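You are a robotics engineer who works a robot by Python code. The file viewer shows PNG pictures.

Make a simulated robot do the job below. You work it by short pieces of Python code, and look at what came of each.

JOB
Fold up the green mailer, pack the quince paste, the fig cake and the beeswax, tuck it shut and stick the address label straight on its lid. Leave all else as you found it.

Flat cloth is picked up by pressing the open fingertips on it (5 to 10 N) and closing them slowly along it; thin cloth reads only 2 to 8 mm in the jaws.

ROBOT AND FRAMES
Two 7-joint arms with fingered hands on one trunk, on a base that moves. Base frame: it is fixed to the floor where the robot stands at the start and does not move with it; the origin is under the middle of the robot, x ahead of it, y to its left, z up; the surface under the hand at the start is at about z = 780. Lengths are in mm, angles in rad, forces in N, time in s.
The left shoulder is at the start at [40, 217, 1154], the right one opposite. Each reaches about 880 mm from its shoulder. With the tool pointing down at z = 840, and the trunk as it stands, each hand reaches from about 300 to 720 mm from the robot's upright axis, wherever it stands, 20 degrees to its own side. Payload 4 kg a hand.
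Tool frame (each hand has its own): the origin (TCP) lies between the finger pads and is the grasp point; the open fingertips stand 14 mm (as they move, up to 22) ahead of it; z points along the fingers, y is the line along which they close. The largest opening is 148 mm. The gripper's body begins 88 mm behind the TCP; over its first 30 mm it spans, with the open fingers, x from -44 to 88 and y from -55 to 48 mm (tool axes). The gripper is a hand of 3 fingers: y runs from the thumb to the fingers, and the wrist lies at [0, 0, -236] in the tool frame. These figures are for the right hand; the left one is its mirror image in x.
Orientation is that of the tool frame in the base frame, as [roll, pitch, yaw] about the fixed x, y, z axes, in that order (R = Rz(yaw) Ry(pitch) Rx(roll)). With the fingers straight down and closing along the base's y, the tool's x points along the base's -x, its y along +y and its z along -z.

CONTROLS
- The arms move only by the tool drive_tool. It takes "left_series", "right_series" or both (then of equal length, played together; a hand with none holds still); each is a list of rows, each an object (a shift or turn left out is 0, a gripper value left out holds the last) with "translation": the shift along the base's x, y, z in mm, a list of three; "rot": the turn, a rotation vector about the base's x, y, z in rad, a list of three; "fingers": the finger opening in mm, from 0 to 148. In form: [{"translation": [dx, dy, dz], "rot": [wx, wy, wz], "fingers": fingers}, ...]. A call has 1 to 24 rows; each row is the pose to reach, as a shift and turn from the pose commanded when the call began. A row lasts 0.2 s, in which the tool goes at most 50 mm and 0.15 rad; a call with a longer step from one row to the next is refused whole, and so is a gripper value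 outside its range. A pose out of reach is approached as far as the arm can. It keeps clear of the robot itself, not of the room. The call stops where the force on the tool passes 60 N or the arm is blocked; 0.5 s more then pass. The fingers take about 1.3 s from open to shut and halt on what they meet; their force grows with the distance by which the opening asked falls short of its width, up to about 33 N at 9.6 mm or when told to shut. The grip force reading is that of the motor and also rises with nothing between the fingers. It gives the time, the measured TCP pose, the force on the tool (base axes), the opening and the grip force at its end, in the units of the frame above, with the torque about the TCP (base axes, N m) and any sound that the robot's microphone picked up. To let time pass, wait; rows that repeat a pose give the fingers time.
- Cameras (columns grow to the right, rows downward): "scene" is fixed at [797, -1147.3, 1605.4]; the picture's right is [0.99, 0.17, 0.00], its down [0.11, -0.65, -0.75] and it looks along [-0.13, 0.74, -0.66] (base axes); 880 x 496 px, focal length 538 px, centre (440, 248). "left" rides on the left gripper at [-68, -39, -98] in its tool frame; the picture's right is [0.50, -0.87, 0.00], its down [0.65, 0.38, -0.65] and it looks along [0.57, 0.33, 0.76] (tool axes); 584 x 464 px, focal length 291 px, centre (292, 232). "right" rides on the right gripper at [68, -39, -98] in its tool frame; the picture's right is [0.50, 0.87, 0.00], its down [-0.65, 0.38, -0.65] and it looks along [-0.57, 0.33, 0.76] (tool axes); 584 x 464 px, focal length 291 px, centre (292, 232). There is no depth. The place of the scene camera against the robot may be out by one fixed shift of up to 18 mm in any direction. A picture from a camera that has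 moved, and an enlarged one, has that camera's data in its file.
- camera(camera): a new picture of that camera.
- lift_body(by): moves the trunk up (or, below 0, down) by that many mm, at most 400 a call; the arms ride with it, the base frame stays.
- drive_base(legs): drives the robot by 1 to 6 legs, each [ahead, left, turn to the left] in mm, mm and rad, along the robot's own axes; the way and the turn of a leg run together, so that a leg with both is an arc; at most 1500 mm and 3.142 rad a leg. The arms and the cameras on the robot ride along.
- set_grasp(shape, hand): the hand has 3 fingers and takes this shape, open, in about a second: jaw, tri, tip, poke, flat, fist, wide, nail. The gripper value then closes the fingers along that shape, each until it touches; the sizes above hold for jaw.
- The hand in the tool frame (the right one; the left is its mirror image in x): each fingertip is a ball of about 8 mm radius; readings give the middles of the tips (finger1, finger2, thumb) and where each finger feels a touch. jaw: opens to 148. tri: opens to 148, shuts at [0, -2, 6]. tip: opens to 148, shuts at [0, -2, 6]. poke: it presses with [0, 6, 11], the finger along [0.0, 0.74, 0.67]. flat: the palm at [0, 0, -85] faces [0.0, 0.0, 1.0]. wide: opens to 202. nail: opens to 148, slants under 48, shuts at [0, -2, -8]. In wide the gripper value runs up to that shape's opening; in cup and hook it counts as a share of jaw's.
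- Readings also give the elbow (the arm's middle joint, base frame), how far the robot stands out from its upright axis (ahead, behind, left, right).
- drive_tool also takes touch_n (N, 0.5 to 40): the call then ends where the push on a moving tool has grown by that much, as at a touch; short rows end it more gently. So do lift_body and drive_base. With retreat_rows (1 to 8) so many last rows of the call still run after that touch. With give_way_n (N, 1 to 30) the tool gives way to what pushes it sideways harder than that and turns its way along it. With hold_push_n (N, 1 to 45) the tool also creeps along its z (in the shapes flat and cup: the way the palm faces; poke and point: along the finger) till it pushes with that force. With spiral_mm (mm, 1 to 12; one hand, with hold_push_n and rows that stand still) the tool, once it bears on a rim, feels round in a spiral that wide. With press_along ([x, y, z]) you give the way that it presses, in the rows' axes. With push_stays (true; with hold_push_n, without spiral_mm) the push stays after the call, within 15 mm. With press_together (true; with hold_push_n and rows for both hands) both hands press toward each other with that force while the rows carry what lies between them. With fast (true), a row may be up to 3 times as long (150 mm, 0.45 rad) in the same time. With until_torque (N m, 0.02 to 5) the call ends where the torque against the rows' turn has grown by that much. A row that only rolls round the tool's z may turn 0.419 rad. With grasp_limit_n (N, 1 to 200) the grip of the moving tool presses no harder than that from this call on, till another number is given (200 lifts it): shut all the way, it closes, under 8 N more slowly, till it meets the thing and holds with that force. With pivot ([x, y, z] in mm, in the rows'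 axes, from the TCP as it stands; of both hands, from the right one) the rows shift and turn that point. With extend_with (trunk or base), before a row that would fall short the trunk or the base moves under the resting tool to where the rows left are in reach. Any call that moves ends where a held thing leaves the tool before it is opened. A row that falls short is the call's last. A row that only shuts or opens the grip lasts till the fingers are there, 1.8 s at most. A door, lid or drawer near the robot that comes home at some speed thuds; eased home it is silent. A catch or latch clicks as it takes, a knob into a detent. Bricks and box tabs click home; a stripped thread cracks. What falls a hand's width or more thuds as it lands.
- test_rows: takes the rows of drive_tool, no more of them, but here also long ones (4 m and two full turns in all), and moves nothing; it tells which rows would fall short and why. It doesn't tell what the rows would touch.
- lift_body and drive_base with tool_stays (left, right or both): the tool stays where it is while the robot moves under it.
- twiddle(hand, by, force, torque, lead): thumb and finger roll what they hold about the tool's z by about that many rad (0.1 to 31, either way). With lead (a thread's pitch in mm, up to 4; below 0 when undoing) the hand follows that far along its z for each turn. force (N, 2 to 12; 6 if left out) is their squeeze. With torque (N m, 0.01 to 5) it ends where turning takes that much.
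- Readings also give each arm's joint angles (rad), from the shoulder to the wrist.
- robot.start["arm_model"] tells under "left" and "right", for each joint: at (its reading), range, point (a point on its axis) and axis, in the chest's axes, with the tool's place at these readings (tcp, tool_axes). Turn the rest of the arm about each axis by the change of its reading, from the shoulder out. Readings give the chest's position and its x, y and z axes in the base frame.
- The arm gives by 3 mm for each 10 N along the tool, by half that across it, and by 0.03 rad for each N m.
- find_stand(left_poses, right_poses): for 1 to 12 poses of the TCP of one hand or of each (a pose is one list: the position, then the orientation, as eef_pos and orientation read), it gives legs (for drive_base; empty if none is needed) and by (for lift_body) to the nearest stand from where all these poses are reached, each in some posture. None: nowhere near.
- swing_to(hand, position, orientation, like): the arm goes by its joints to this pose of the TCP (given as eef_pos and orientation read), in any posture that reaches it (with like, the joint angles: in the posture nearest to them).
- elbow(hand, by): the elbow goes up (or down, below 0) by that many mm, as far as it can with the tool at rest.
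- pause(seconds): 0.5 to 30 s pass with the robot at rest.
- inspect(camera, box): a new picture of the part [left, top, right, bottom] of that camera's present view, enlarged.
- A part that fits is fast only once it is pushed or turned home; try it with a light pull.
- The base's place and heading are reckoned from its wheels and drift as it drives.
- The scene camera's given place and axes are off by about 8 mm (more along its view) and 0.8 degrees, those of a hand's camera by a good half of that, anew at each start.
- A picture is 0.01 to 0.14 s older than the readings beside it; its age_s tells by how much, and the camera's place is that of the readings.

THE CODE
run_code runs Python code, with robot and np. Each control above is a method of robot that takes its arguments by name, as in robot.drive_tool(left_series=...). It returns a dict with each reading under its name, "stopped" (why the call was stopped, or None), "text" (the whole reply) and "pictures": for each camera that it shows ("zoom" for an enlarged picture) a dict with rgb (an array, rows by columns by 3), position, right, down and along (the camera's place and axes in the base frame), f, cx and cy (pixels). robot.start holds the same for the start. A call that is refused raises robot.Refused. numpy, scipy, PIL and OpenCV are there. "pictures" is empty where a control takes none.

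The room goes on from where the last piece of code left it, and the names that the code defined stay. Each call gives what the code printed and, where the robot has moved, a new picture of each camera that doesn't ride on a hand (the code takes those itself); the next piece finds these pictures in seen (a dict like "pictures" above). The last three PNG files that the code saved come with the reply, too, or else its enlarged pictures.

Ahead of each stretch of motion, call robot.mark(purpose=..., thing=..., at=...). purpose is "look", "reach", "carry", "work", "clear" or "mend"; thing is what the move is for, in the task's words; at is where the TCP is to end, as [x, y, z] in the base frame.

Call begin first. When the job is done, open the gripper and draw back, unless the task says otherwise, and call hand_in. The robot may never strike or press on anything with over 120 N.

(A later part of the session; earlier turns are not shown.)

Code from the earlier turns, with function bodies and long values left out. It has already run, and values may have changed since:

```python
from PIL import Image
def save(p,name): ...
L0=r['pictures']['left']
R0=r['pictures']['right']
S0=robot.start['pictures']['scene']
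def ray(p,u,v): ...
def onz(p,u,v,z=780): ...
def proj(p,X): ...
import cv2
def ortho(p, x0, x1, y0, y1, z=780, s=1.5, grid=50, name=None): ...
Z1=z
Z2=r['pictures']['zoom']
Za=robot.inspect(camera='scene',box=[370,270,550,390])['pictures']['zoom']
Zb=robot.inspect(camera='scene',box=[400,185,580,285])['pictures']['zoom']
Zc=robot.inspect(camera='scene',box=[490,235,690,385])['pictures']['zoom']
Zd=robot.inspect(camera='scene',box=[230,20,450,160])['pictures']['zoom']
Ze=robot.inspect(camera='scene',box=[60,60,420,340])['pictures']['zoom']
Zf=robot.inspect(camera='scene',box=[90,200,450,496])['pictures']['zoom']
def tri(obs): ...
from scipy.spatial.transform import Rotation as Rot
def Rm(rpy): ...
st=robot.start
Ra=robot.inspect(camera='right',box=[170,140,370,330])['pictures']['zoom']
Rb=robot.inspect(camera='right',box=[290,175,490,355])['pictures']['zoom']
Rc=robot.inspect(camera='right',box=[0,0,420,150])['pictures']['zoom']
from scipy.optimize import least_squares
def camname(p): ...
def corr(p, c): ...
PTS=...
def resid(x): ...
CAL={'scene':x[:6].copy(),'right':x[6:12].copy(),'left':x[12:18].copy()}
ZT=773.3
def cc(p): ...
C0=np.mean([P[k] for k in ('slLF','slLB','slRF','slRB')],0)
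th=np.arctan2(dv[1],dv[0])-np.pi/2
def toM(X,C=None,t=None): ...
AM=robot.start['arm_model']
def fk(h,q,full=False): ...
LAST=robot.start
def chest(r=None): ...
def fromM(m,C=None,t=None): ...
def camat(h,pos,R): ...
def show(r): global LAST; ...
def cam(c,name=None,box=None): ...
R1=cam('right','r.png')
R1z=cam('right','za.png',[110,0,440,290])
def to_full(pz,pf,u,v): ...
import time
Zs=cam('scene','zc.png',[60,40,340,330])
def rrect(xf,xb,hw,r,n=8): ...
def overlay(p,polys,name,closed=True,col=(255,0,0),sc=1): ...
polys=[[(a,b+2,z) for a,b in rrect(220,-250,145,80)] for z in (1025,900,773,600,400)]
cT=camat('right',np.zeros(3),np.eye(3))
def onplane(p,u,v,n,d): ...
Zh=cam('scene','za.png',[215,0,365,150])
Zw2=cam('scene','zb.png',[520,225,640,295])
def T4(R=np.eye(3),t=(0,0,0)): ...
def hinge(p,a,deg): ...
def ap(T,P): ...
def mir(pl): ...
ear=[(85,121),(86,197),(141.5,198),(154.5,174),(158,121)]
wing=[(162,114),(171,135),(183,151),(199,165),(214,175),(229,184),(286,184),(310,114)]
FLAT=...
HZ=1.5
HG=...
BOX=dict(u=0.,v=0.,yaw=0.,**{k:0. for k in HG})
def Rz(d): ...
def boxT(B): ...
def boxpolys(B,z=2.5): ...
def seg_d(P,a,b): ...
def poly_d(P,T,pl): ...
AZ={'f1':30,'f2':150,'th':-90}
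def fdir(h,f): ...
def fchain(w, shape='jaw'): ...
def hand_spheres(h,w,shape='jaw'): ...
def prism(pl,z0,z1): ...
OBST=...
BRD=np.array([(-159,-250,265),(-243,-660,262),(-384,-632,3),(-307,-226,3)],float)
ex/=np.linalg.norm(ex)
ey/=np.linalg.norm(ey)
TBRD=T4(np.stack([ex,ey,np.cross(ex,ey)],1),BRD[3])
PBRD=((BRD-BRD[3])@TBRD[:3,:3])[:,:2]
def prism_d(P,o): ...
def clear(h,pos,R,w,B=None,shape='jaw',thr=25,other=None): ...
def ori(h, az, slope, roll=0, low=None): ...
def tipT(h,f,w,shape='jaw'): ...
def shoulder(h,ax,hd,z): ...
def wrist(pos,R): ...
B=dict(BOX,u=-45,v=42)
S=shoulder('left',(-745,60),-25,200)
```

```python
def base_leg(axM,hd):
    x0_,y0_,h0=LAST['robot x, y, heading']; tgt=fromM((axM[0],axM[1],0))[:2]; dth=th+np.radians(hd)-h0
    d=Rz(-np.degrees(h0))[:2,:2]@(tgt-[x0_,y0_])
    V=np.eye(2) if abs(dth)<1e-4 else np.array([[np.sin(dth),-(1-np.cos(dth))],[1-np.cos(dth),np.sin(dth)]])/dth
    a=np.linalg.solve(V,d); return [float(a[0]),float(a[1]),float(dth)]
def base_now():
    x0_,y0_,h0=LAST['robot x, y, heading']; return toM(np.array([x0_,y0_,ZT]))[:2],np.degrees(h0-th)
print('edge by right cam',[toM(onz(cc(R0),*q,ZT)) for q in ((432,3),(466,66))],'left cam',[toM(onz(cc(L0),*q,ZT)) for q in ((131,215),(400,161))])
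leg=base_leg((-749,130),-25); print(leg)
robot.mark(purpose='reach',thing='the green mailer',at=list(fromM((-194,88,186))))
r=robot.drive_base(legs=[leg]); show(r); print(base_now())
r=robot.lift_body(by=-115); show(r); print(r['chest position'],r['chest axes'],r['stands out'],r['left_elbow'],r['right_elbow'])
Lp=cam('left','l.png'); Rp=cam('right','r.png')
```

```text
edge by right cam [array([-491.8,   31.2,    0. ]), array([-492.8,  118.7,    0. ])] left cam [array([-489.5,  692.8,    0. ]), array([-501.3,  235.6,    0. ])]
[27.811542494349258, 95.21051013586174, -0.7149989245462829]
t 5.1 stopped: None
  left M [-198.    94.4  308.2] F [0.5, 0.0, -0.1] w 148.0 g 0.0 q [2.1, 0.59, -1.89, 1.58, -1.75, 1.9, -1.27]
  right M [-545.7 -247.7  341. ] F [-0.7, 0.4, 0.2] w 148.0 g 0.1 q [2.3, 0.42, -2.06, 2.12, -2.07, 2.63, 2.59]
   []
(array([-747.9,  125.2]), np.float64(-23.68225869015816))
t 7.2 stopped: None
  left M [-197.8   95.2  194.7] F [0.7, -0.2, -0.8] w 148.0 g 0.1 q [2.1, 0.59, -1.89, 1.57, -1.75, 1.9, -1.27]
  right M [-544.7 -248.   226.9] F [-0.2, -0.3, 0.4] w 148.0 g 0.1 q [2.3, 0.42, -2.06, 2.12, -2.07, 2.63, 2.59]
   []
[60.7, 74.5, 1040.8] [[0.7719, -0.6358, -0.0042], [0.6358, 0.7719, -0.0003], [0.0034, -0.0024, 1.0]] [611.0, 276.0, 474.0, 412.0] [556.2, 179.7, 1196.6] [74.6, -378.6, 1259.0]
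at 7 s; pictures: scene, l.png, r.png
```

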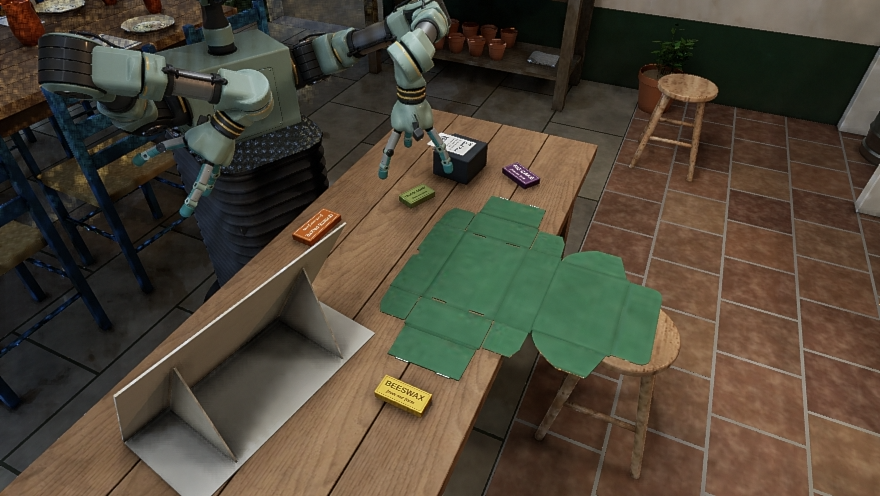

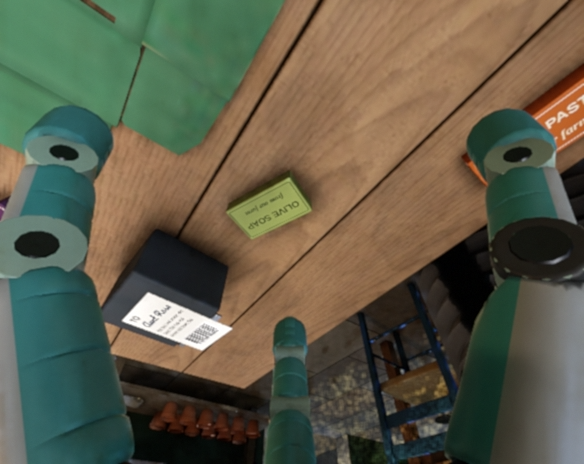

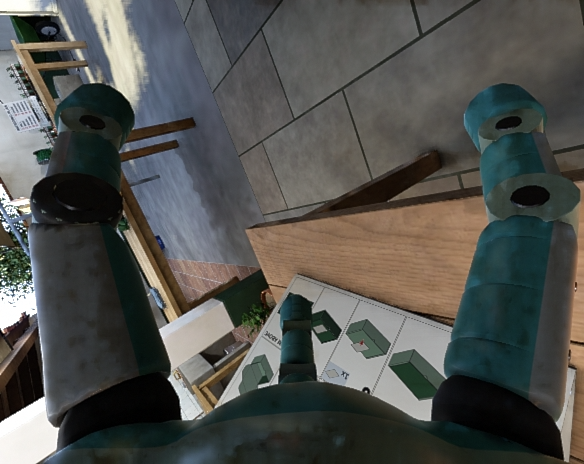

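```python
TWM=np.linalg.inv(T4(Rz(np.degrees(th)),(C0[0],C0[1],ZT)))   # world -> table frame
TOM=TWM.copy()                                               # reported frame -> table frame
def cm(p,cal=None,T=None):
    q=corr(p,CAL[p['cam']] if cal is None else cal)
    if T is None: T=TWM if p['cam']=='scene' else p.get('T',TWM)
    q['position']=ap(T,q['position'])
    for k in ('right','down','along'): q[k]=T[:3,:3]@q[k]
    return q
def cam(c,name=None,box=None):
    if box is None: p=robot.camera(camera=c)['pictures'][c]
    else: p=robot.inspect(camera=c,box=[int(b) for b in box])['pictures']['zoom']
    p['cam']=c; p['T']=TOM.copy()
    if name: save(p,name)
    return p
def pose(h,r=None):
    r=r or LAST
    return ap(TOM,r[h+'_eef_pos']), TOM[:3,:3]@Rm(r[h+'_orientation'])
def tipsM(h,r=None):
    r=r or LAST; p,R=pose(h,r); return dict(zip(('f1','f2','th'),np.array(r[h+'_fingertips'])@R.T+p))
def ov(p,name,B=None,extra=(),tips=True,sc=1.5,obst=False):
    im=cv2.resize(p['rgb'].copy(),None,fx=sc,fy=sc,interpolation=cv2.INTER_CUBIC); q=cm(p)
    pls=list(extra)
    if B is not None: pls+=list(boxpolys(B).values())
    if obst: pls+=[[(a,b,o[2]) for a,b in o[0]] for o in OBST.values()]+[BRD]
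    for pl in pls:
        pl=np.array(pl,float)
        for i in range(len(pl)):
            a,b=pl[i],pl[(i+1)%len(pl)]
            if min((a-q['position'])@q['along'],(b-q['position'])@q['along'])<10: continue
            cv2.line(im,tuple(np.round(proj(q,a)*sc*16).astype(int).tolist()),tuple(np.round(proj(q,b)*sc*16).astype(int).tolist()),(255,60,60),1,cv2.LINE_AA,4)
    if tips:
        for h in ('left','right'):
            for X in tipsM(h).values():
                d=(X-q['position'])@q['along']
                if d>20: cv2.circle(im,tuple(np.round(proj(q,X)*sc*16).astype(int).tolist()),int(8*q['f']/d*sc*16),(255,255,0),1,cv2.LINE_AA,4)
    Image.fromarray(im).save(name)
Lz=cam('left',None,[80,0,380,370]); ov(Lz,'za.png',BOX,obst=True,sc=2)
Sz=cam('scene',None,[350,90,550,230]); ov(Sz,'zb.png',BOX,obst=True)
Sy=cam('scene',None,[110,120,290,230]); ov(Sy,'zc.png')
```

```text
at 7 s; pictures: za.png, zb.png, zc.png
```

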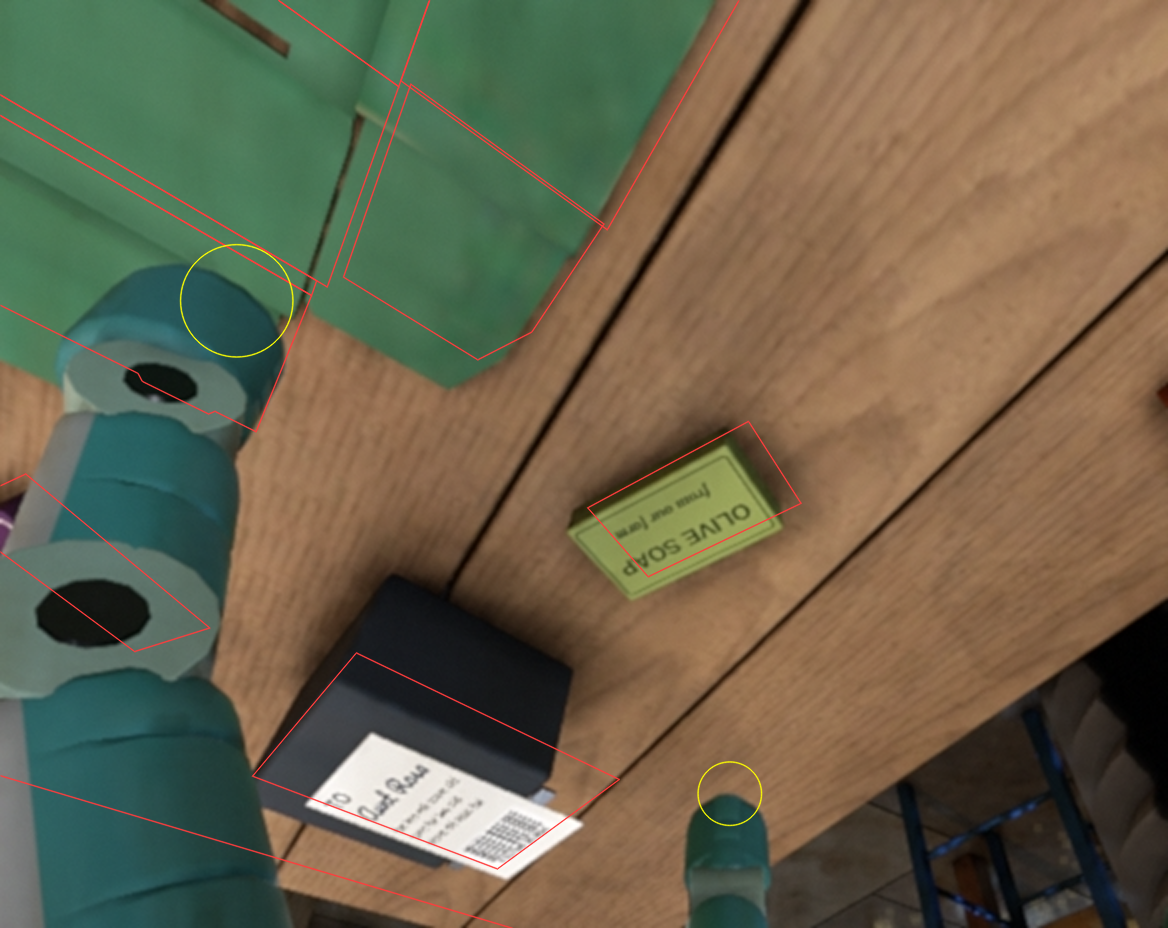

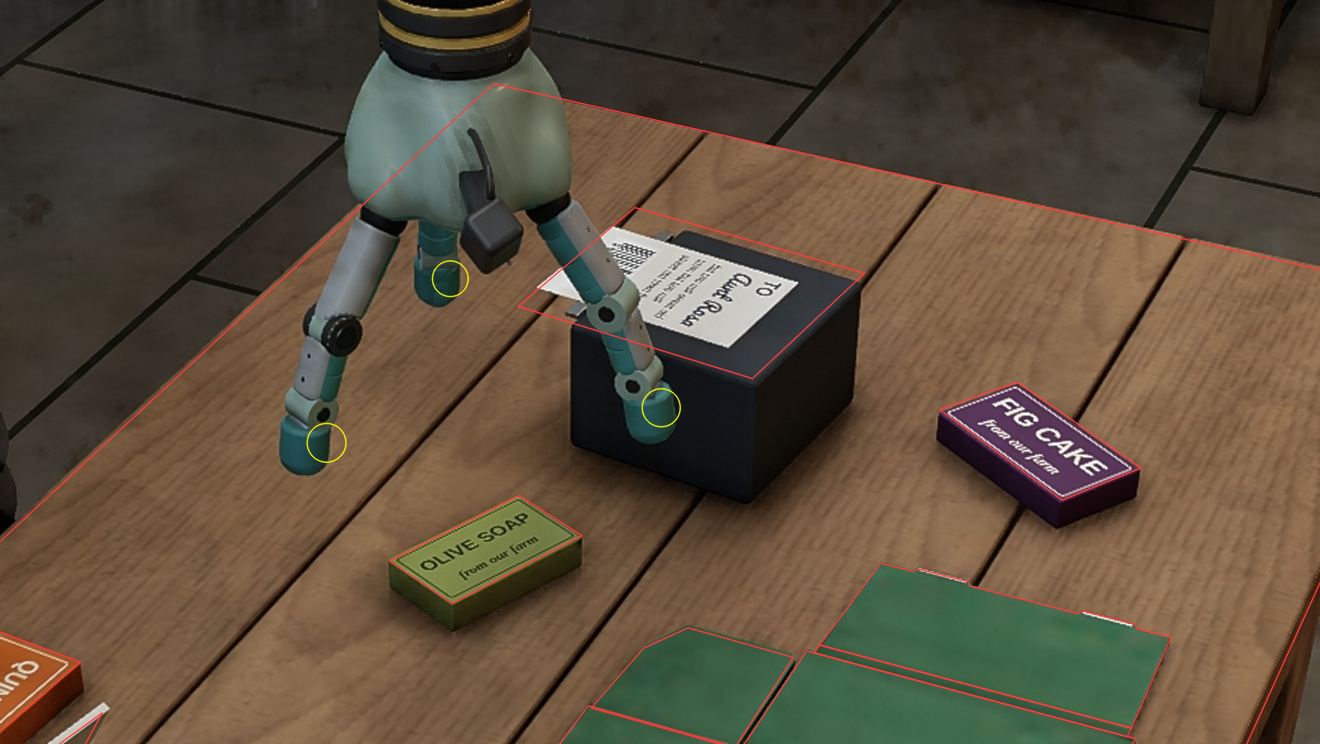

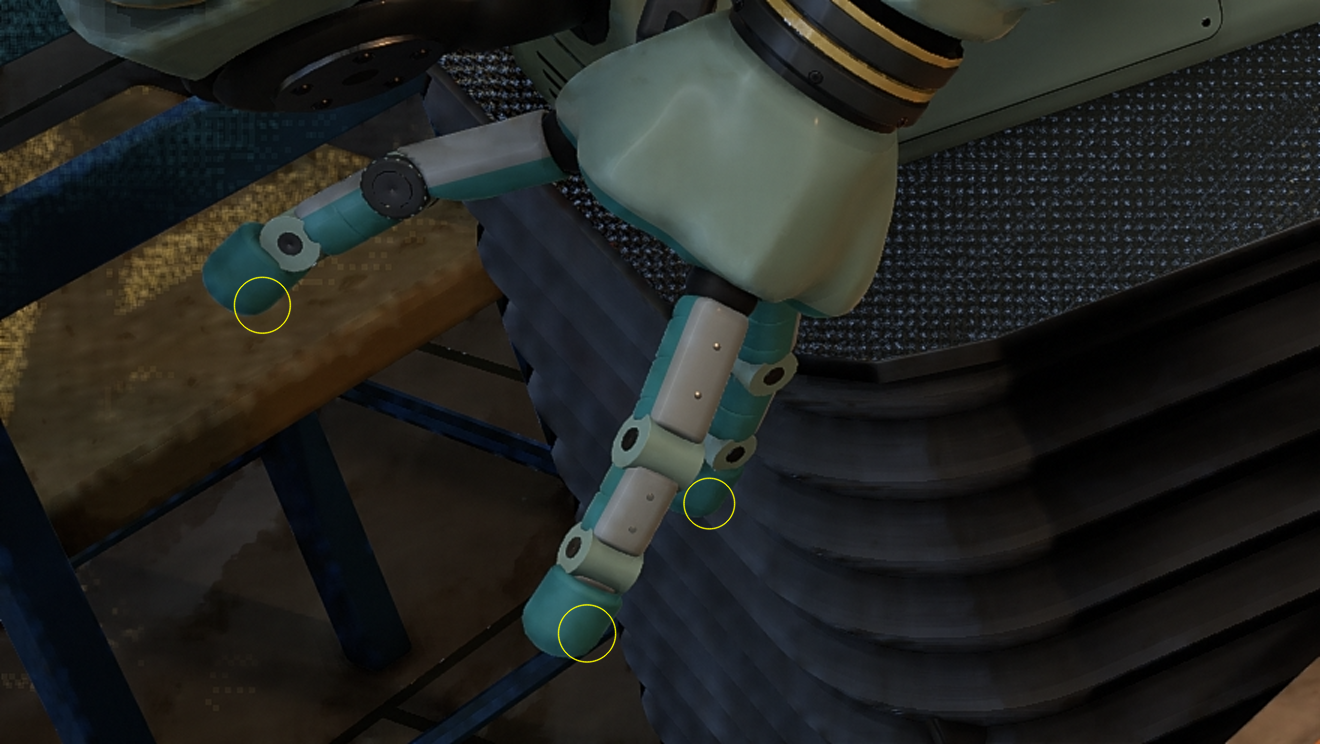

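```python
for p in (S0,Z1,Z2,Za,Zb,Zc,Zd,Ze,Zf,R0,Ra,Rb,Rc,L0,R1,R1z,Zh): p['stand']=0
for p in (Lz,Sz,Sy,Lp,Rp): p['stand']=1
def tool_from_cam(p):
    c=camat(p['cam'],np.zeros(3),np.eye(3)); return c
# exact nominal mounts from the start readings
MNT={}
for h,p in (('left',L0),('right',R0)):
    R=Rm(st[h+'_orientation']); MNT[h]=(R.T@(np.array(p['position'])-st[h+'_eef_pos']), R.T@np.stack([p['right'],p['down'],p['along']],1))
def toolpose(p):
    t,A=MNT[p['cam']]; R=np.stack([p['right'],p['down'],p['along']],1)@A.T; return np.array(p['position'])-R@t,R
pl0,pr0,pr1,pl2,pr2=toolpose(L0),toolpose(R0),toolpose(R1),toolpose(Lp),toolpose(Rp)
PTS['s2'][0].append((Lz,284,266));PTS['s3'][0].append((Lz,363,223.5));PTS['s4'][0].append((Lz,391,262));PTS['s1'][0].append((Lz,316,299.5))
PTS['lab1'][0].append((Lz,291.5,412.5));PTS['lab2'][0].append((Lz,253,439));PTS['lab3'][0].append((Lz,153,402));PTS['lab4'][0].append((Lz,185.5,366.5))
PTS['ear'][0].append((Lz,224.5,193.5));PTS['fw_l'][0].append((Lz,287,128.5))
PTS['stand'][0].append((R1z,430,355)); PTS['tc'][0].append((Lp,245,388))
PTS['topR']=([(R1z,257,443),(Zf,567,39)],None);PTS['topL']=([(R1z,61,177),(Zf,179,329)],None);PTS['botL']=([(R1z,243,33),(Zf,196,404),(Rp,298,273)],None)
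PTS['irF']=([(R1z,400,368),(Za,140,344)],2.7);PTS['eRF2']=([(R1z,530,381),(Za,110,169)],2.7)
DOTS=[]
def dots(p,h,ps,stand,sc,lst):
    for f,j,u,v in lst: DOTS.append((p,h,ps,stand,f,j,u/sc,v/sc))
dots(Sz,'left',pl2,1,1.5,[('th',2,342,333),('th',3,324,414),('f1',2,607,314),('f1',3,633,386)])
dots(Sy,'right',pr2,1,1.5,[('th',2,392,187),('th',3,290,243),('f2',2,631,439),('f2',3,573,548),('f1',2,773,376),('f1',3,735,454)])
dots(Zh,'right',pr1,0,1,[('th',2,323,283),('th',3,285,326),('f2',2,511,354),('f2',3,512,412)])
dots(Zd,'right',pr0,0,1,[('f2',2,494,288),('f2',3,517,336),('f1',2,284,272),('f1',3,278,319)])
dots(Zd,'left',pl0,0,1,[('f1',2,788,65),('f1',3,800,107),('f2',2,615,52),('f2',3,606,94)])
dots(R0,'right',pr0,0,1,[('th',3,89,121),('th',2,75,196),('f1',3,508,122),('f1',2,529,196)])
dots(L0,'left',pl0,0,1,[('f1',3,64,152),('f1',2,37,244),('th',3,517,154),('th',2,541,244)])
ZOBS=[]
def odoT(o): return T4(Rz(o[2]),(o[0],o[1],0))
def run_ba(ns,verbose=True):
    global CAL,PT3,ODO,ZTfit,FG
    names=list(PTS); k0=25+3*ns
    def unpack(x):
        C={'scene':x[:6],'right':x[6:12],'left':x[12:18]}; O=[np.eye(4)]+[odoT(x[25+3*i:28+3*i]) for i in range(ns)]
        return C,x[18],x[19:25],O
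    def camW(p,C,O): return cm(p,C[p['cam']],np.eye(4) if p['cam']=='scene' else O[p['stand']])
    def res(x):
        C,zt,fg,O=unpack(x); r=[]
        r+=list(x[:3]/12)+list(x[3:6]/0.01)
        for k in (6,12): r+=list(x[k:k+3]/4)+list(x[k+3:k+6]/0.006)
        r.append((zt-780)/10); r+=list((fg-[64,-41,10,77,-9,9])/[6,6,2,6,6,2]); r+=list(x[25:k0]/np.tile([15,15,1.5],ns))
        for z in ZOBS: r.append((zt-z)/0.7)
        for i,n in enumerate(names):
            X=x[k0+3*i:k0+3+3*i]
            for p,u,v in PTS[n][0]: r+=list((proj(camW(p,C,O),X)-[u,v])/1.3)
            if PTS[n][1] is not None: r.append((X[2]-zt-PTS[n][1])/1)
        for p,h,(pos,R),sd,f,j,u,v in DOTS:
            rr,zz_,hw=fg[:3] if j==2 else fg[3:]; d=fdir(h,f); s=np.array([-d[1],d[0],0]); q=camW(p,C,O)
            cand=ap(O[sd],[pos+R@(d*rr+[0,0,zz_]+k*hw*s) for k in (1,-1)]); X=cand[np.argmin(np.linalg.norm(cand-q['position'],axis=1))]
            r+=list((proj(q,X)-[u,v])/(2 if p['cam']=='scene' else 3))
        return np.array(r)
    x0=np.concatenate([CAL['scene'],CAL['right'],CAL['left'],[774],[64,-41,10,77,-9,9],np.zeros(3*ns)]+[tri([(cc(p),u,v) for p,u,v in PTS[n][0]])[0] for n in names])
    sol=least_squares(res,x0,loss='soft_l1',x_scale=np.r_[[1,1,1,.001,.001,.001]*3,np.ones(7),np.tile([1,1,.1],ns),np.ones(len(x0)-k0)],max_nfev=30); x=sol.x
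    CAL,ZTfit,FG,ODO=unpack(x); PT3={n:x[k0+3*i:k0+3+3*i] for i,n in enumerate(names)}
    print('cost',sol.cost,'n',len(sol.fun),'zt',ZTfit,'finger',FG,'odo',np.round(x[25:k0],2).tolist())
    for k in CAL: print(k,CAL[k][:3],CAL[k][3:]*1000)
    if verbose: print(np.round(sol.fun,1))
t0=time.time(); run_ba(1); print(time.time()-t0)
for n in PT3: print(n,ap(TWM,PT3[n]))
```

```text
cost 72.68017799854229 n 224 zt 779.17953844172 finger [ 66.9 -47.4   8.8  78.7 -15.4   8.4] odo [-1.51, 2.25, -1.09]
scene [ -1.7 -13.7  -0. ] [ 5.2 15.6  3.3]
right [-3.5  4.  -7.2] [-4.6 -2.7 -1.4]
left [-0.1 -7.3  1.9] [ 5.2  4.6 -1.6]
[ -0.1  -1.1  -0.    0.5   1.6   0.3  -0.9   1.   -1.8  -0.8  -0.4  -0.2
  -0.   -1.8   0.5   0.9   0.8  -0.3  -0.1   0.5  -1.1  -0.6   0.3  -1.1
  -0.3  -0.1   0.1  -0.7  -0.1   0.2   0.1   0.3  -0.1   0.2   0.1   0.4
   0.1   0.1   0.2  -0.2   0.2   0.1   0.1   0.2  -0.2   0.3  -0.2   0.3
  -0.1   0.1  -0.3   0.4   0.1   0.1   0.2   0.4   0.3  -0.2   0.2  -0.2
  -0.   -0.3  -0.5   0.4   0.1   1.1   0.3  -0.4   0.1  -0.1   0.1  -0.1
   0.3  -0.6  -0.2   0.1  -0.1   0.2  -0.3  -0.2   0.4   0.    0.    0.3
   0.    0.3   0.2   0.1   0.   -0.1   0.    0.2   0.2  -0.3  -0.1   0.1
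  -0.1  -0.   -0.3   0.2  -0.4   0.6   0.    0.7  -0.2   0.3  -0.1  -0.1
   0.3   0.2  -0.   -0.7   0.8  -0.4  -0.3  -1.4   0.3   0.5   0.6  -0.9
  -0.7  -0.3   0.8  -0.   -0.3   0.7  -0.2  -0.   -0.3  -0.1   0.    0.
   0.1  -0.4   0.2   0.2   0.2  -0.8  -0.   -0.   -0.   -0.    0.   -0.
  -1.   -0.8   0.8   0.3   0.6   0.1  -0.1  -0.   -0.9   0.3   0.9   0.1
  -0.1   0.2   0.5 -40.8  -9.4   0.5  -0.8  -1.    0.1   1.   -0.5  -0.1
  -1.   -0.4  -0.7  -0.2  -0.1  -0.3  -0.2   0.3  -0.1   0.2   0.1   0.1
   0.6  -0.1   0.7   0.3  -1.6  -0.9  -1.6  -0.4  -1.1   0.   -0.9  -0.5
   0.2   0.5   1.1   0.6   0.   -0.1   1.2  -1.   -0.7  -0.4   0.7  -0.2
   0.4   0.5   0.4  -0.3   0.6   0.3  -0.   -0.   -0.1  -0.1  -0.5  -0.
  -0.1  -0.   -0.1  -0.   -0.6  -0.2   0.2   0.2]
15.838962078094482
il_f [-68.7 283.9   8.4]
il_b [ 79.8 285.9   7.8]
sl_f [-37.  115.1   8.6]
sl_b [ 48.3 114.9   8.7]
ear [-135.1  194.3    9.1]
fw_l [-153.7  118.6    8.5]
n1 [-153.8    6.6    8. ]
n2 [-154.3  -15.9    8.6]
lab1 [-286.5  341.7   81.8]
lab2 [-277.3  416.9   82.3]
lab3 [-164.   401.7   83.9]
lab4 [-172.7  329.3   81.4]
s1 [-249.6  240.5   23.7]
s2 [-205.6  221.2   24.3]
s3 [-238.5  143.8   23.7]
s4 [-282.6  162.6   23.8]
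stand [-116.5 -259.1    8.6]
q1 [-430.1   31.8   23.7]
q2 [-377.    28.9   18.9]
tc [-479.4  677.9    5.9]
topR [-155.3 -253.5  270.7]
topL [-238.9 -661.7  259.2]
botL [-377.5 -637.7   11.1]
irF [ -69.3 -293.5    9.1]
eRF2 [-136.7 -201.1    7.6]
at 7 s; pictures: none, as the robot has not moved
```

```python
DOTS=[d for d in DOTS if not (d[0] is Sz and d[4]=='th' and d[5]==2)]
run_ba(1,False)
def reanchor(stand):
    global C0,th,ZT,TWM,TOM
    ZT=ZTfit; za,zb=cc(Za),cc(Zb); zz=ZT+2.7
    Q={n:onz(p,u,v,zz) for n,(p,u,v) in dict(slLF=(zb,390,251),slLB=(zb,553,298),slRF=(za,353,125),slRB=(za,507,177),ilF=(zb,448,57),ilB=(zb,713,125),irF=(za,140,344),irB=(za,436,456)).items()}
    C0=np.mean([Q[k] for k in ('slLF','slLB','slRF','slRB')],0)
    dv=Q['slLF']+Q['slLB']-Q['slRF']-Q['slRB']+Q['ilF']+Q['ilB']-Q['irF']-Q['irB']; th=np.arctan2(dv[1],dv[0])-np.pi/2
    TWM=np.linalg.inv(T4(Rz(np.degrees(th)),(C0[0],C0[1],ZT))); TOM=TWM@ODO[stand]
    print(C0,np.degrees(th),{k:ap(TWM,v) for k,v in Q.items()})
reanchor(1)
for n in PT3: print(n,ap(TWM,PT3[n]),end='; ')
s0=cm(S0); print('table',[onz(s0,*q,0) for q in ((419,106),(598,146),(0,494),(440,495))],[onz(cm(Zw2),*q,0) for q in ((275,74),(313,0))])
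Lz['T']=TOM.copy(); ov(Lz,'za.png',BOX,obst=True,sc=2); ov(Sz,'zb.png',BOX,obst=True)
def show(r):
    global LAST
    LAST=r
    print('t',r['time_s'],'stopped:',r['stopped'])
    for h in ('left','right'):
        print(' ',h,pose(h)[0],'F',TOM[:3,:3]@r[h+'_wrist_force'],'w',r[h+'_width'],'g',r[h+'_grip_force'],'q',[round(a,2) for a in r[h+'_joint angles']],'elb',ap(TOM,r[h+'_elbow']).round())
    ex=[l for l in r['text'].split('\n') if not any(l.startswith(k) for k in ('time_s','left_eef','left_ori','left_wrist','left_ft','left_width','left_grip','left_shape','left_fingertips','left_joint','left_elbow','right_eef','right_ori','right_wrist','right_ft','right_width','right_grip','right_shape','right_fingertips','right_joint','right_elbow','trunk travel','robot x','stands out','chest '))]
    if ex: print('  ',ex)
def shoulderM(h):
    c,A=chest(); return ap(TOM,c+A@[34.7,216.6*(1 if h=='left' else -1),1])
show(LAST); print(shoulderM('left'),shoulderM('right'),ap(TOM,LAST['chest position']))
```

```text
cost 72.22606320185511 n 222 zt 779.245816029518 finger [ 66.9 -47.3   8.9  78.7 -15.4   8.5] odo [-1.43, 2.12, -1.09]
scene [ -1.8 -14.   -0.1] [ 5.  15.8  3. ]
right [-3.5  3.9 -7.2] [-4.9 -2.8 -1.6]
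left [-0.1 -7.4  2. ] [ 5.   4.5 -1.7]
[ 748.4 -250.4  781.9] -15.560774364005914 {'slLF': array([-42.5, 119.2,   2.7]), 'slLB': array([ 42.8, 119.3,   2.7]), 'slRF': array([ -42.7, -119.3,    2.7]), 'slRB': array([  42.5, -119.3,    2.7]), 'ilF': array([-74.2, 287.9,   2.7]), 'ilB': array([ 74.4, 289.3,   2.7]), 'irF': array([ -74.5, -288.9,    2.7]), 'irB': array([  75.2, -288.2,    2.7])}
il_f [-74.3 288.1   2.5]; il_b [ 74.2 290.2   2. ]; sl_f [-42.4 119.2   2.7]; sl_b [ 42.9 119.2   2.8]; ear [-140.6  198.4    3.2]; fw_l [-159.2  122.7    2.6]; n1 [-159.1   10.6    2.1]; n2 [-159.7  -11.8    2.6]; lab1 [-292.3  345.6   75.8]; lab2 [-283.   420.9   76.3]; lab3 [-169.7  405.7   77.9]; lab4 [-178.4  333.4   75.5]; s1 [-255.2  244.4   17.7]; s2 [-211.2  225.2   18.3]; s3 [-244.   147.8   17.8]; s4 [-288.1  166.5   17.8]; stand [-121.6 -255.1    2.7]; q1 [-435.4   35.6   17.7]; q2 [-382.4   32.7   12.9]; tc [-485.4  681.6   -0. ]; topR [-160.5 -249.4  264.8]; topL [-243.6 -657.8  253.4]; botL [-382.1 -633.9    5.2]; irF [ -74.3 -289.4    3.2]; eRF2 [-141.8 -197.     1.7]; table [array([-484.3,  683.1,    0. ]), array([127.8, 676.6,   0. ]), array([-487.7, -776.4,    0. ]), array([ 130.3, -494. ,   -0. ])] [array([127.1, 202.7,   0. ]), array([128.4, 248.7,   0. ])]
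t 7.2 stopped: None
  left [-204.3   89.7  188.8] F [ 0.7 -0.  -0.8] w 148.0 g 0.1 q [2.1, 0.59, -1.89, 1.57, -1.75, 1.9, -1.27] elb [-296.  355.  417.]
  right [-557.3 -247.1  221. ] F [-0.1 -0.3  0.4] w 148.0 g 0.1 q [2.3, 0.42, -2.06, 2.12, -2.07, 2.63, 2.59] elb [-623. -306.  480.]
[-626.9  311.   262.3] [-810.   -81.6  262.5] [-749.9  129.4  261.6]
at 7 s; pictures: za.png, zb.png
```

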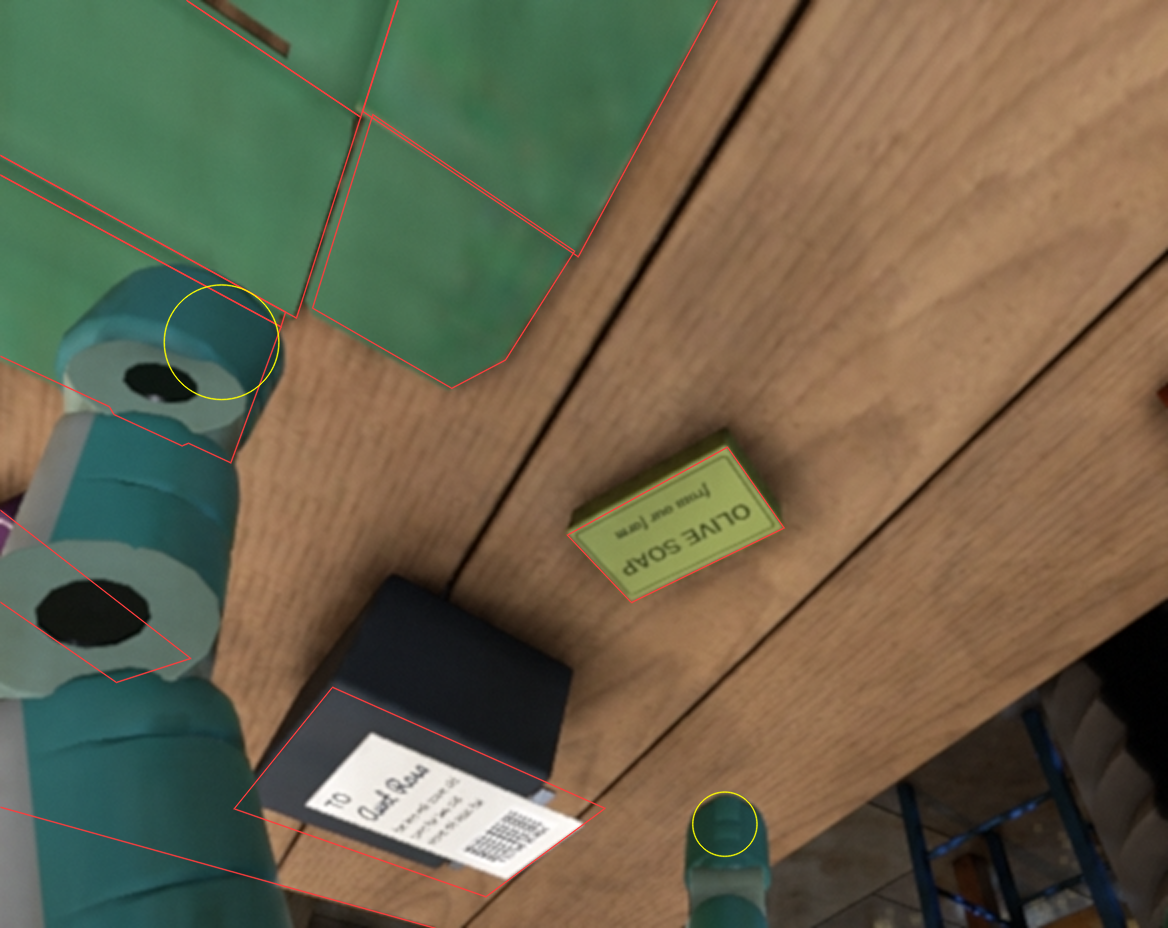

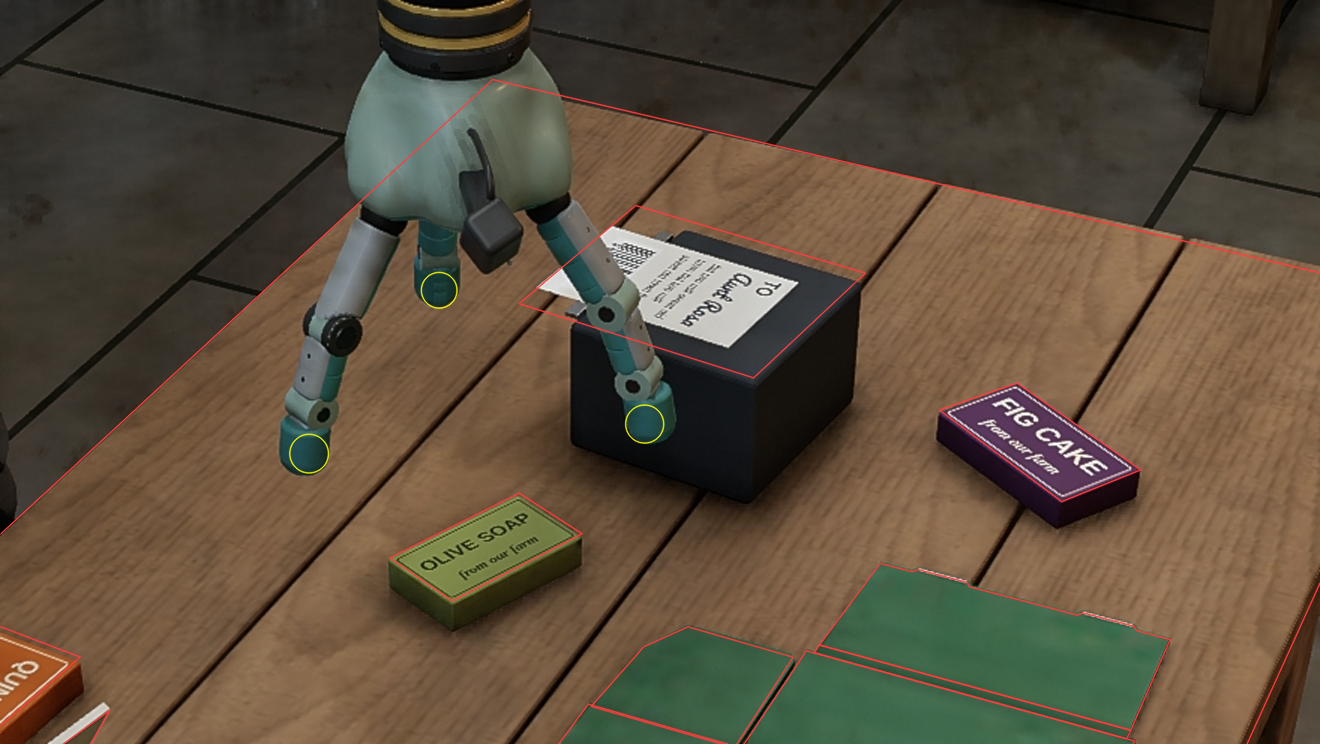

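```python
for n in PTS:
    for p,u,v in PTS[n][0]:
        e=proj(cm(p,None,np.eye(4) if p['cam']=='scene' else ODO[p['stand']]),PT3[n])-[u,v]
        if np.abs(e).max()>4: print('outlier',n,u,v,e)
from scipy.interpolate import PchipInterpolator, CubicSpline
from scipy.spatial.transform import Slerp, RotationSpline
def fchain(w,shape='jaw'):
    r=8+w/2; da=np.radians(-12+21*w/148); tip=np.array([r,6.])
    j3=tip-21.7*np.array([np.sin(da),np.cos(da)]); b=np.array([38,-90.])
    L1,L2=52,34.; d=j3-b; D=min(np.linalg.norm(d),L1+L2-.01); a=(L1**2-L2**2+D**2)/(2*D); hh=np.sqrt(max(L1**2-a*a,0)); e=d/np.linalg.norm(d)
    return [b,b+a*e+hh*np.array([e[1],-e[0]]),j3,tip]
def ang(Ra,Rb): return np.linalg.norm(Rot.from_matrix(Ra@Rb.T).as_rotvec())
def dense(wps,lin=False):
    # wps: list of (pos,R,w); returns a function of s in [0,1] and the path's 'cost' in rows at full speed
    P=np.array([w[0] for w in wps],float); Rs=Rot.from_matrix([w[1] for w in wps]); W=[w[2] for w in wps]
    c=[max(np.linalg.norm(P[i+1]-P[i])/50,ang(wps[i+1][1],wps[i][1])/.15,1e-3) for i in range(len(P)-1)]
    t=np.r_[0,np.cumsum(c)]; L=t[-1]; t=t/L
    fp=(lambda s:np.array([np.interp(s,t,P[:,k]) for k in range(3)])) if lin or len(P)==2 else PchipInterpolator(t,P)
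    fr=Slerp(t,Rs)
    return (lambda s:(fp(s),fr(min(max(s,0),1)).as_matrix(),float(np.interp(s,t,W)))),L
def ease(n,k=.5):
    s=np.arange(1,n+1)/n; return (1-k)*s+k*(3*s*s-2*s**3)
WID={'left':148,'right':148}
def plan(left=None,right=None,speed=.8,n=None,lin=False,k=.4,start=None):
    F={};L=1
    for h,w in (('left',left),('right',right)):
        if w:
            s=(start or {}).get(h) or (*pose(h),WID[h]); ww=[s]
            for x_ in w: ww.append((np.array(x_[0],float),x_[1] if len(x_)>1 and x_[1] is not None else ww[-1][1],x_[2] if len(x_)>2 else ww[-1][2]))
            F[h],l=dense(ww,lin); L=max(L,l)
    n=n or int(np.ceil(L/speed))
    while True:
        out={h:[F[h](0)]+[F[h](s) for s in ease(n,k)] for h in F}
        if all(np.linalg.norm(a[0]-b[0])<49 and ang(a[1],b[1])<.147 for o in out.values() for a,b in zip(o,o[1:])): return out
        n+=1
def rows(seq,i0=0,i1=None):
    A=TOM[:3,:3].T; p0,R0_,_=seq[i0]
    return [dict(translation=(A@(p-p0)).tolist(),rot=(A@Rot.from_matrix(R@R0_.T).as_rotvec()).tolist(),fingers=float(w)) for p,R,w in seq[i0+1:i1]]
def check(pl,B=None,thr=15,shapes=None,test=True):
    shapes=shapes or {h:LAST[h+'_shape'] for h in ('left','right')}
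    n=len(next(iter(pl.values()))); print('rows',n-1)
    for h in pl:
        o='left' if h=='right' else 'right'; worst={}
        for i,(p,R,w) in enumerate(pl[h]):
            oth=(o,*(pl[o][i] if o in pl else (*pose(o),WID[o])),shapes[o])
            Bi=B[i] if isinstance(B,list) else B
            for d,part,k in clear(h,p,R,w,Bi,shapes[h],thr,oth):
                if (part,k) not in worst or d<worst[(part,k)][0]: worst[(part,k)]=(d,i)
        print(h,'reach max',round(max(np.linalg.norm(wrist(p,R)-shoulderM(h)) for p,R,w in pl[h])),sorted((v,k) for k,v in worst.items())[:10])
    if test:
        idx=list(range(n)) if n<=25 else sorted(set(np.linspace(0,n-1,25).round().astype(int)))
        t=robot.test_rows(**{h+'_series':rows([pl[h][i] for i in idx]) for h in pl})['text']; print('\n'.join(l for l in t.split('\n') if 'fingertips' not in l))
def run(pl,quiet=False,**kw):
    n=len(next(iter(pl.values())))-1; m=int(np.ceil(n/24)); cuts=np.linspace(0,n,m+1).round().astype(int)
    for a,b in zip(cuts,cuts[1:]):
        r=robot.drive_tool(**{h+'_series':rows(pl[h],a,b+1) for h in pl},**kw)
        globals()['LAST']=r
        for h in pl: WID[h]=pl[h][b][2]
        if r['stopped']: break
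    if not quiet: show(r)
    return r
def mark(purpose,thing,m): robot.mark(purpose=purpose,thing=thing,at=[float(a) for a in ap(np.linalg.inv(TOM),m)])
RH=ori('right',4,42); RL=ori('left',-12,22,-45,'f2')
def at_tip(h,f,w,tp,R,shape='jaw'): return np.array(tp,float)-R@tipT(h,f,w,shape)
def mid(Ra,Rb,s): return Slerp([0,1],Rot.from_matrix([Ra,Rb]))(s).as_matrix()
pr_,Rr_=pose('right'); pl_,Rl_=pose('left'); print(ang(Rr_,RH),ang(Rl_,RL))
hold=np.array([-12,-22,0.])
PL=plan(right=[((-400,-150,200),mid(Rr_,RH,.45),90),((-130,-40,110),mid(Rr_,RH,.88),0),(hold+[0,0,32],RH,0)],
        left=[((-60,200,200),mid(Rl_,RL,.45)),(at_tip('left','f2',148,(170,250,60),RL),RL)],speed=.9)
check(PL,BOX,thr=40)
```

```text
outlier eRF2 530 381 [-53.1 -12.1]
2.6269985246771457 1.8661581861756074
rows 23
left reach max 615 []
right reach max 629 [((13, 23), ('f1tip', 'base')), ((13, 23), ('f2tip', 'base')), ((16, 23), ('f1tip', 'table')), ((16, 23), ('f2tip', 'table')), ((22, 23), ('thtip', 'base')), ((25, 23), ('thtip', 'table')), ((38, 23), ('f2', 'fw'))]
every row is in reach
at 7 s; pictures: scene
```

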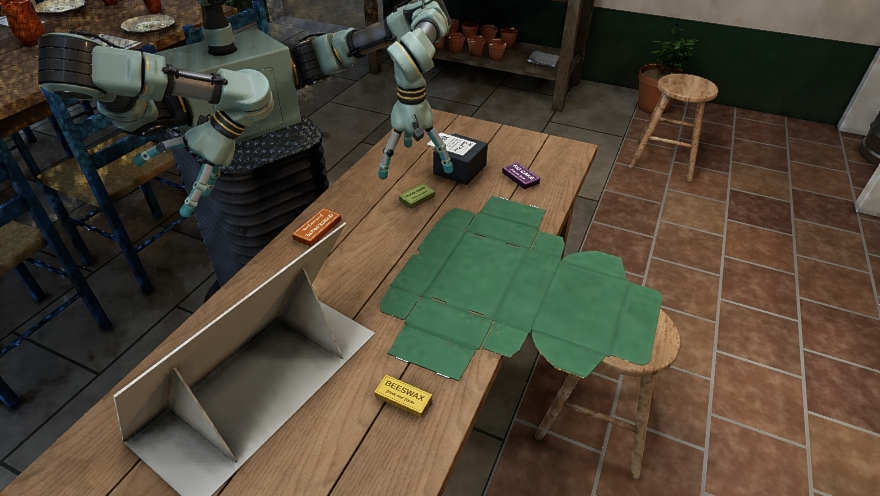

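```python
del PTS['eRF2']
mark('reach','the green mailer',hold+[0,0,32])
r=run(PL)
print(r['right_fingertips'],r['chest position'])
Lp=cam('left','l.png'); ov(Lp,'l.png',BOX,obst=True); Rp=cam('right'); ov(Rp,'r.png',BOX,obst=True)
Sz=cam('scene',None,[370,130,640,330]); ov(Sz,'zb.png',BOX)
```

```text
t 13.2 stopped: None
  left [197.5 302.3 116.5] F [-1.1  0.4  0.1] w 148.0 g 0.1 q [1.43, 0.88, -1.47, 0.9, -2.38, 0.46, 0.29] elb [-287.  442.  229.]
  right [-13.1 -20.8  32.9] F [ 0.7 -1.  -0.5] w 0.3 g 33.2 q [1.58, -0.21, -1.92, 0.75, -2.05, 0.71, 0.58] elb [-447. -135.  252.]
   ["left joints allow a turn about the tool's z of: [4.712, -3.491]", "right joints allow a turn about the tool's z of: [2.793, -3.491]"]
[[5.0, 2.4, 6.0], [-4.2, 3.3, 6.5], [0.5, -5.8, 4.3]] [62.3, 75.2, 1040.0]
at 13 s; pictures: scene, l.png, r.png, zb.png
```

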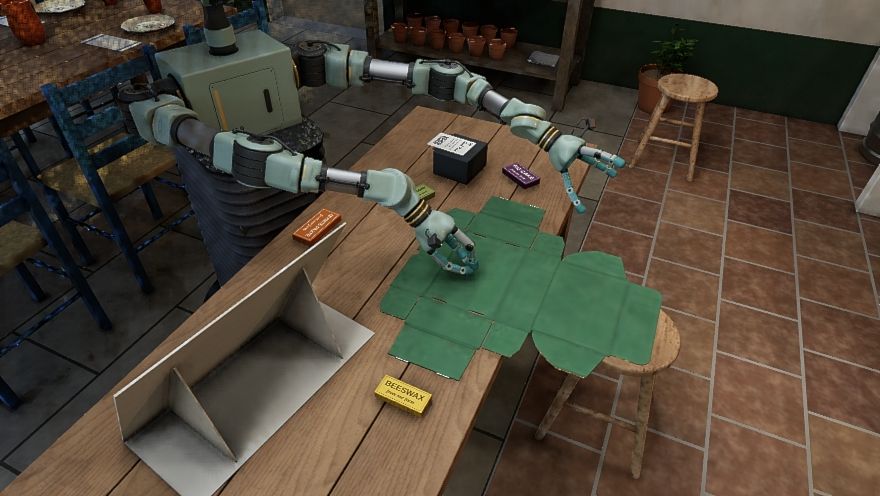

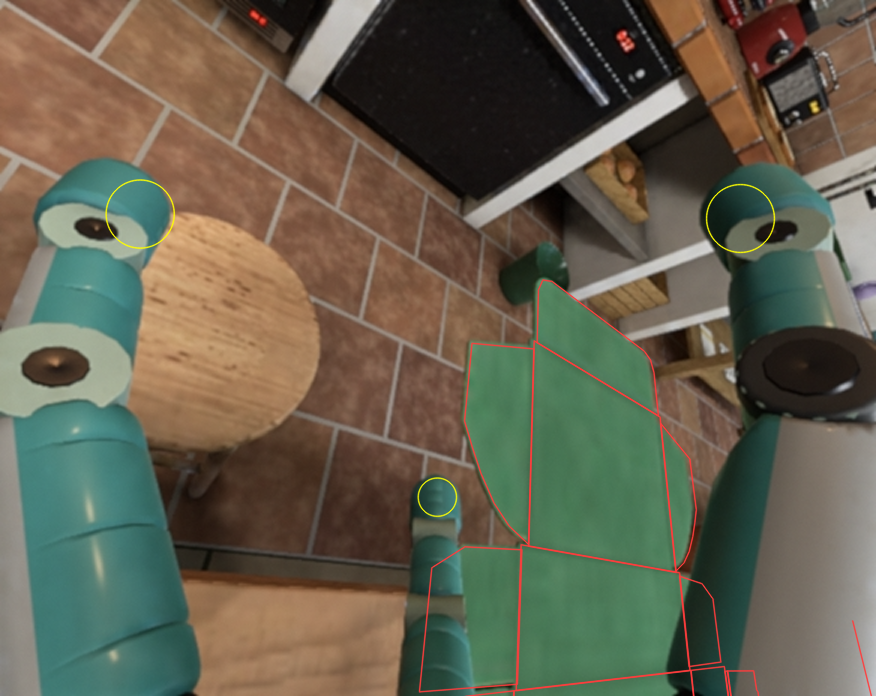

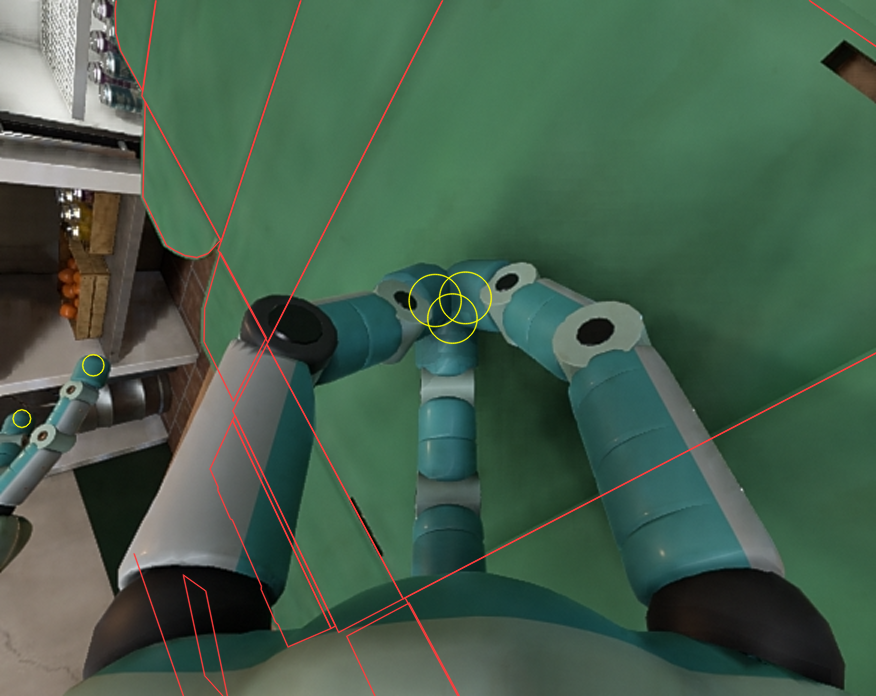

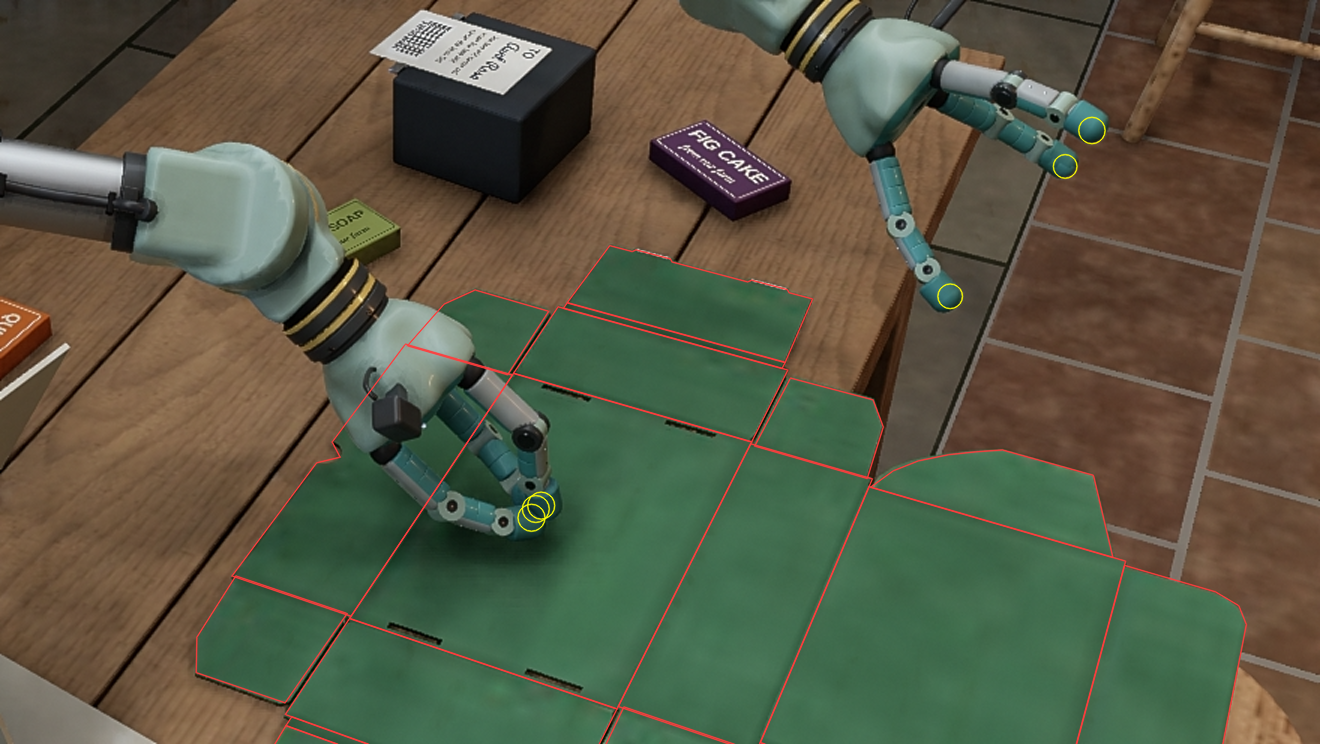

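```python
def dot_rz(p,h,f,u,v,hw):
    q=cm(p); pos,R=toolpose(p); pos=ap(p['T'],pos); R=p['T'][:3,:3]@R
    o,d=ray(q,u,v); o=R.T@(o-pos); d=R.T@d; e=fdir(h,f); s=np.array([-e[1],e[0],0]); s*=np.sign(s@o)
    X=o+d*(hw-o@s)/(d@s); return np.array([X@e,X[2]])
print([dot_rz(Rp,'right',f,u/1.5,v/1.5,8.7) for f,u,v in (('th',289,322),('th',405,300),('f1',595,332),('f1',507,281))],fchain(0))
def rel(h,ds,w=None):
    A=TOM[:3,:3].T; return [dict(translation=(A@np.array(d,float)).tolist(),**({} if w is None else {'fingers':w})) for d in ds]
def vO(d): return (TOM[:3,:3].T@np.array(d,float)).tolist()
mark('reach','the green mailer',hold+[0,0,17])
r=robot.drive_tool(right_series=rel('right',[(0,0,-5*i) for i in range(1,6)]),touch_n=3); show(r); print(tipsM('right'))
```

```text
[array([ 40.9, -37.7]), array([ 17.2, -13.3]), array([ 37.8, -38.8]), array([23., -9.])] [array([ 38., -90.]), array([ 37.8, -38. ]), array([ 12.5, -15.2]), array([8., 6.])]
t 14.7 stopped: stopped in row 5 (right hand): the force on the tool changed by as much as was asked; the commanded pose now lies on the row's line, as far along as the tool got
  left [196.2 301.8 115.2] F [-0.1 -0.   0.4] w 148.0 g 0.0 q [1.43, 0.88, -1.47, 0.89, -2.38, 0.46, 0.29] elb [-284.  438.  226.]
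  right [-11.8 -20.7  18.4] F [ 0.8 -0.1  0.4] w 0.3 g 32.9 q [1.55, -0.22, -1.93, 0.73, -2.06, 0.69, 0.59] elb [-446. -135.  243.]
   ["right joints allow a turn about the tool's z of: [2.793, -3.665]", "stopped in row 5 (right hand): the force on the tool changed by as much as was asked; the commanded pose now lies on the row's line, as far along as the tool got"]
{'f1': array([ -8.6, -25.5,  12.6]), 'f2': array([ -9.5, -16.4,  11.5]), 'th': array([ -3.9, -20.2,  19.5])}
at 15 s; pictures: scene
```

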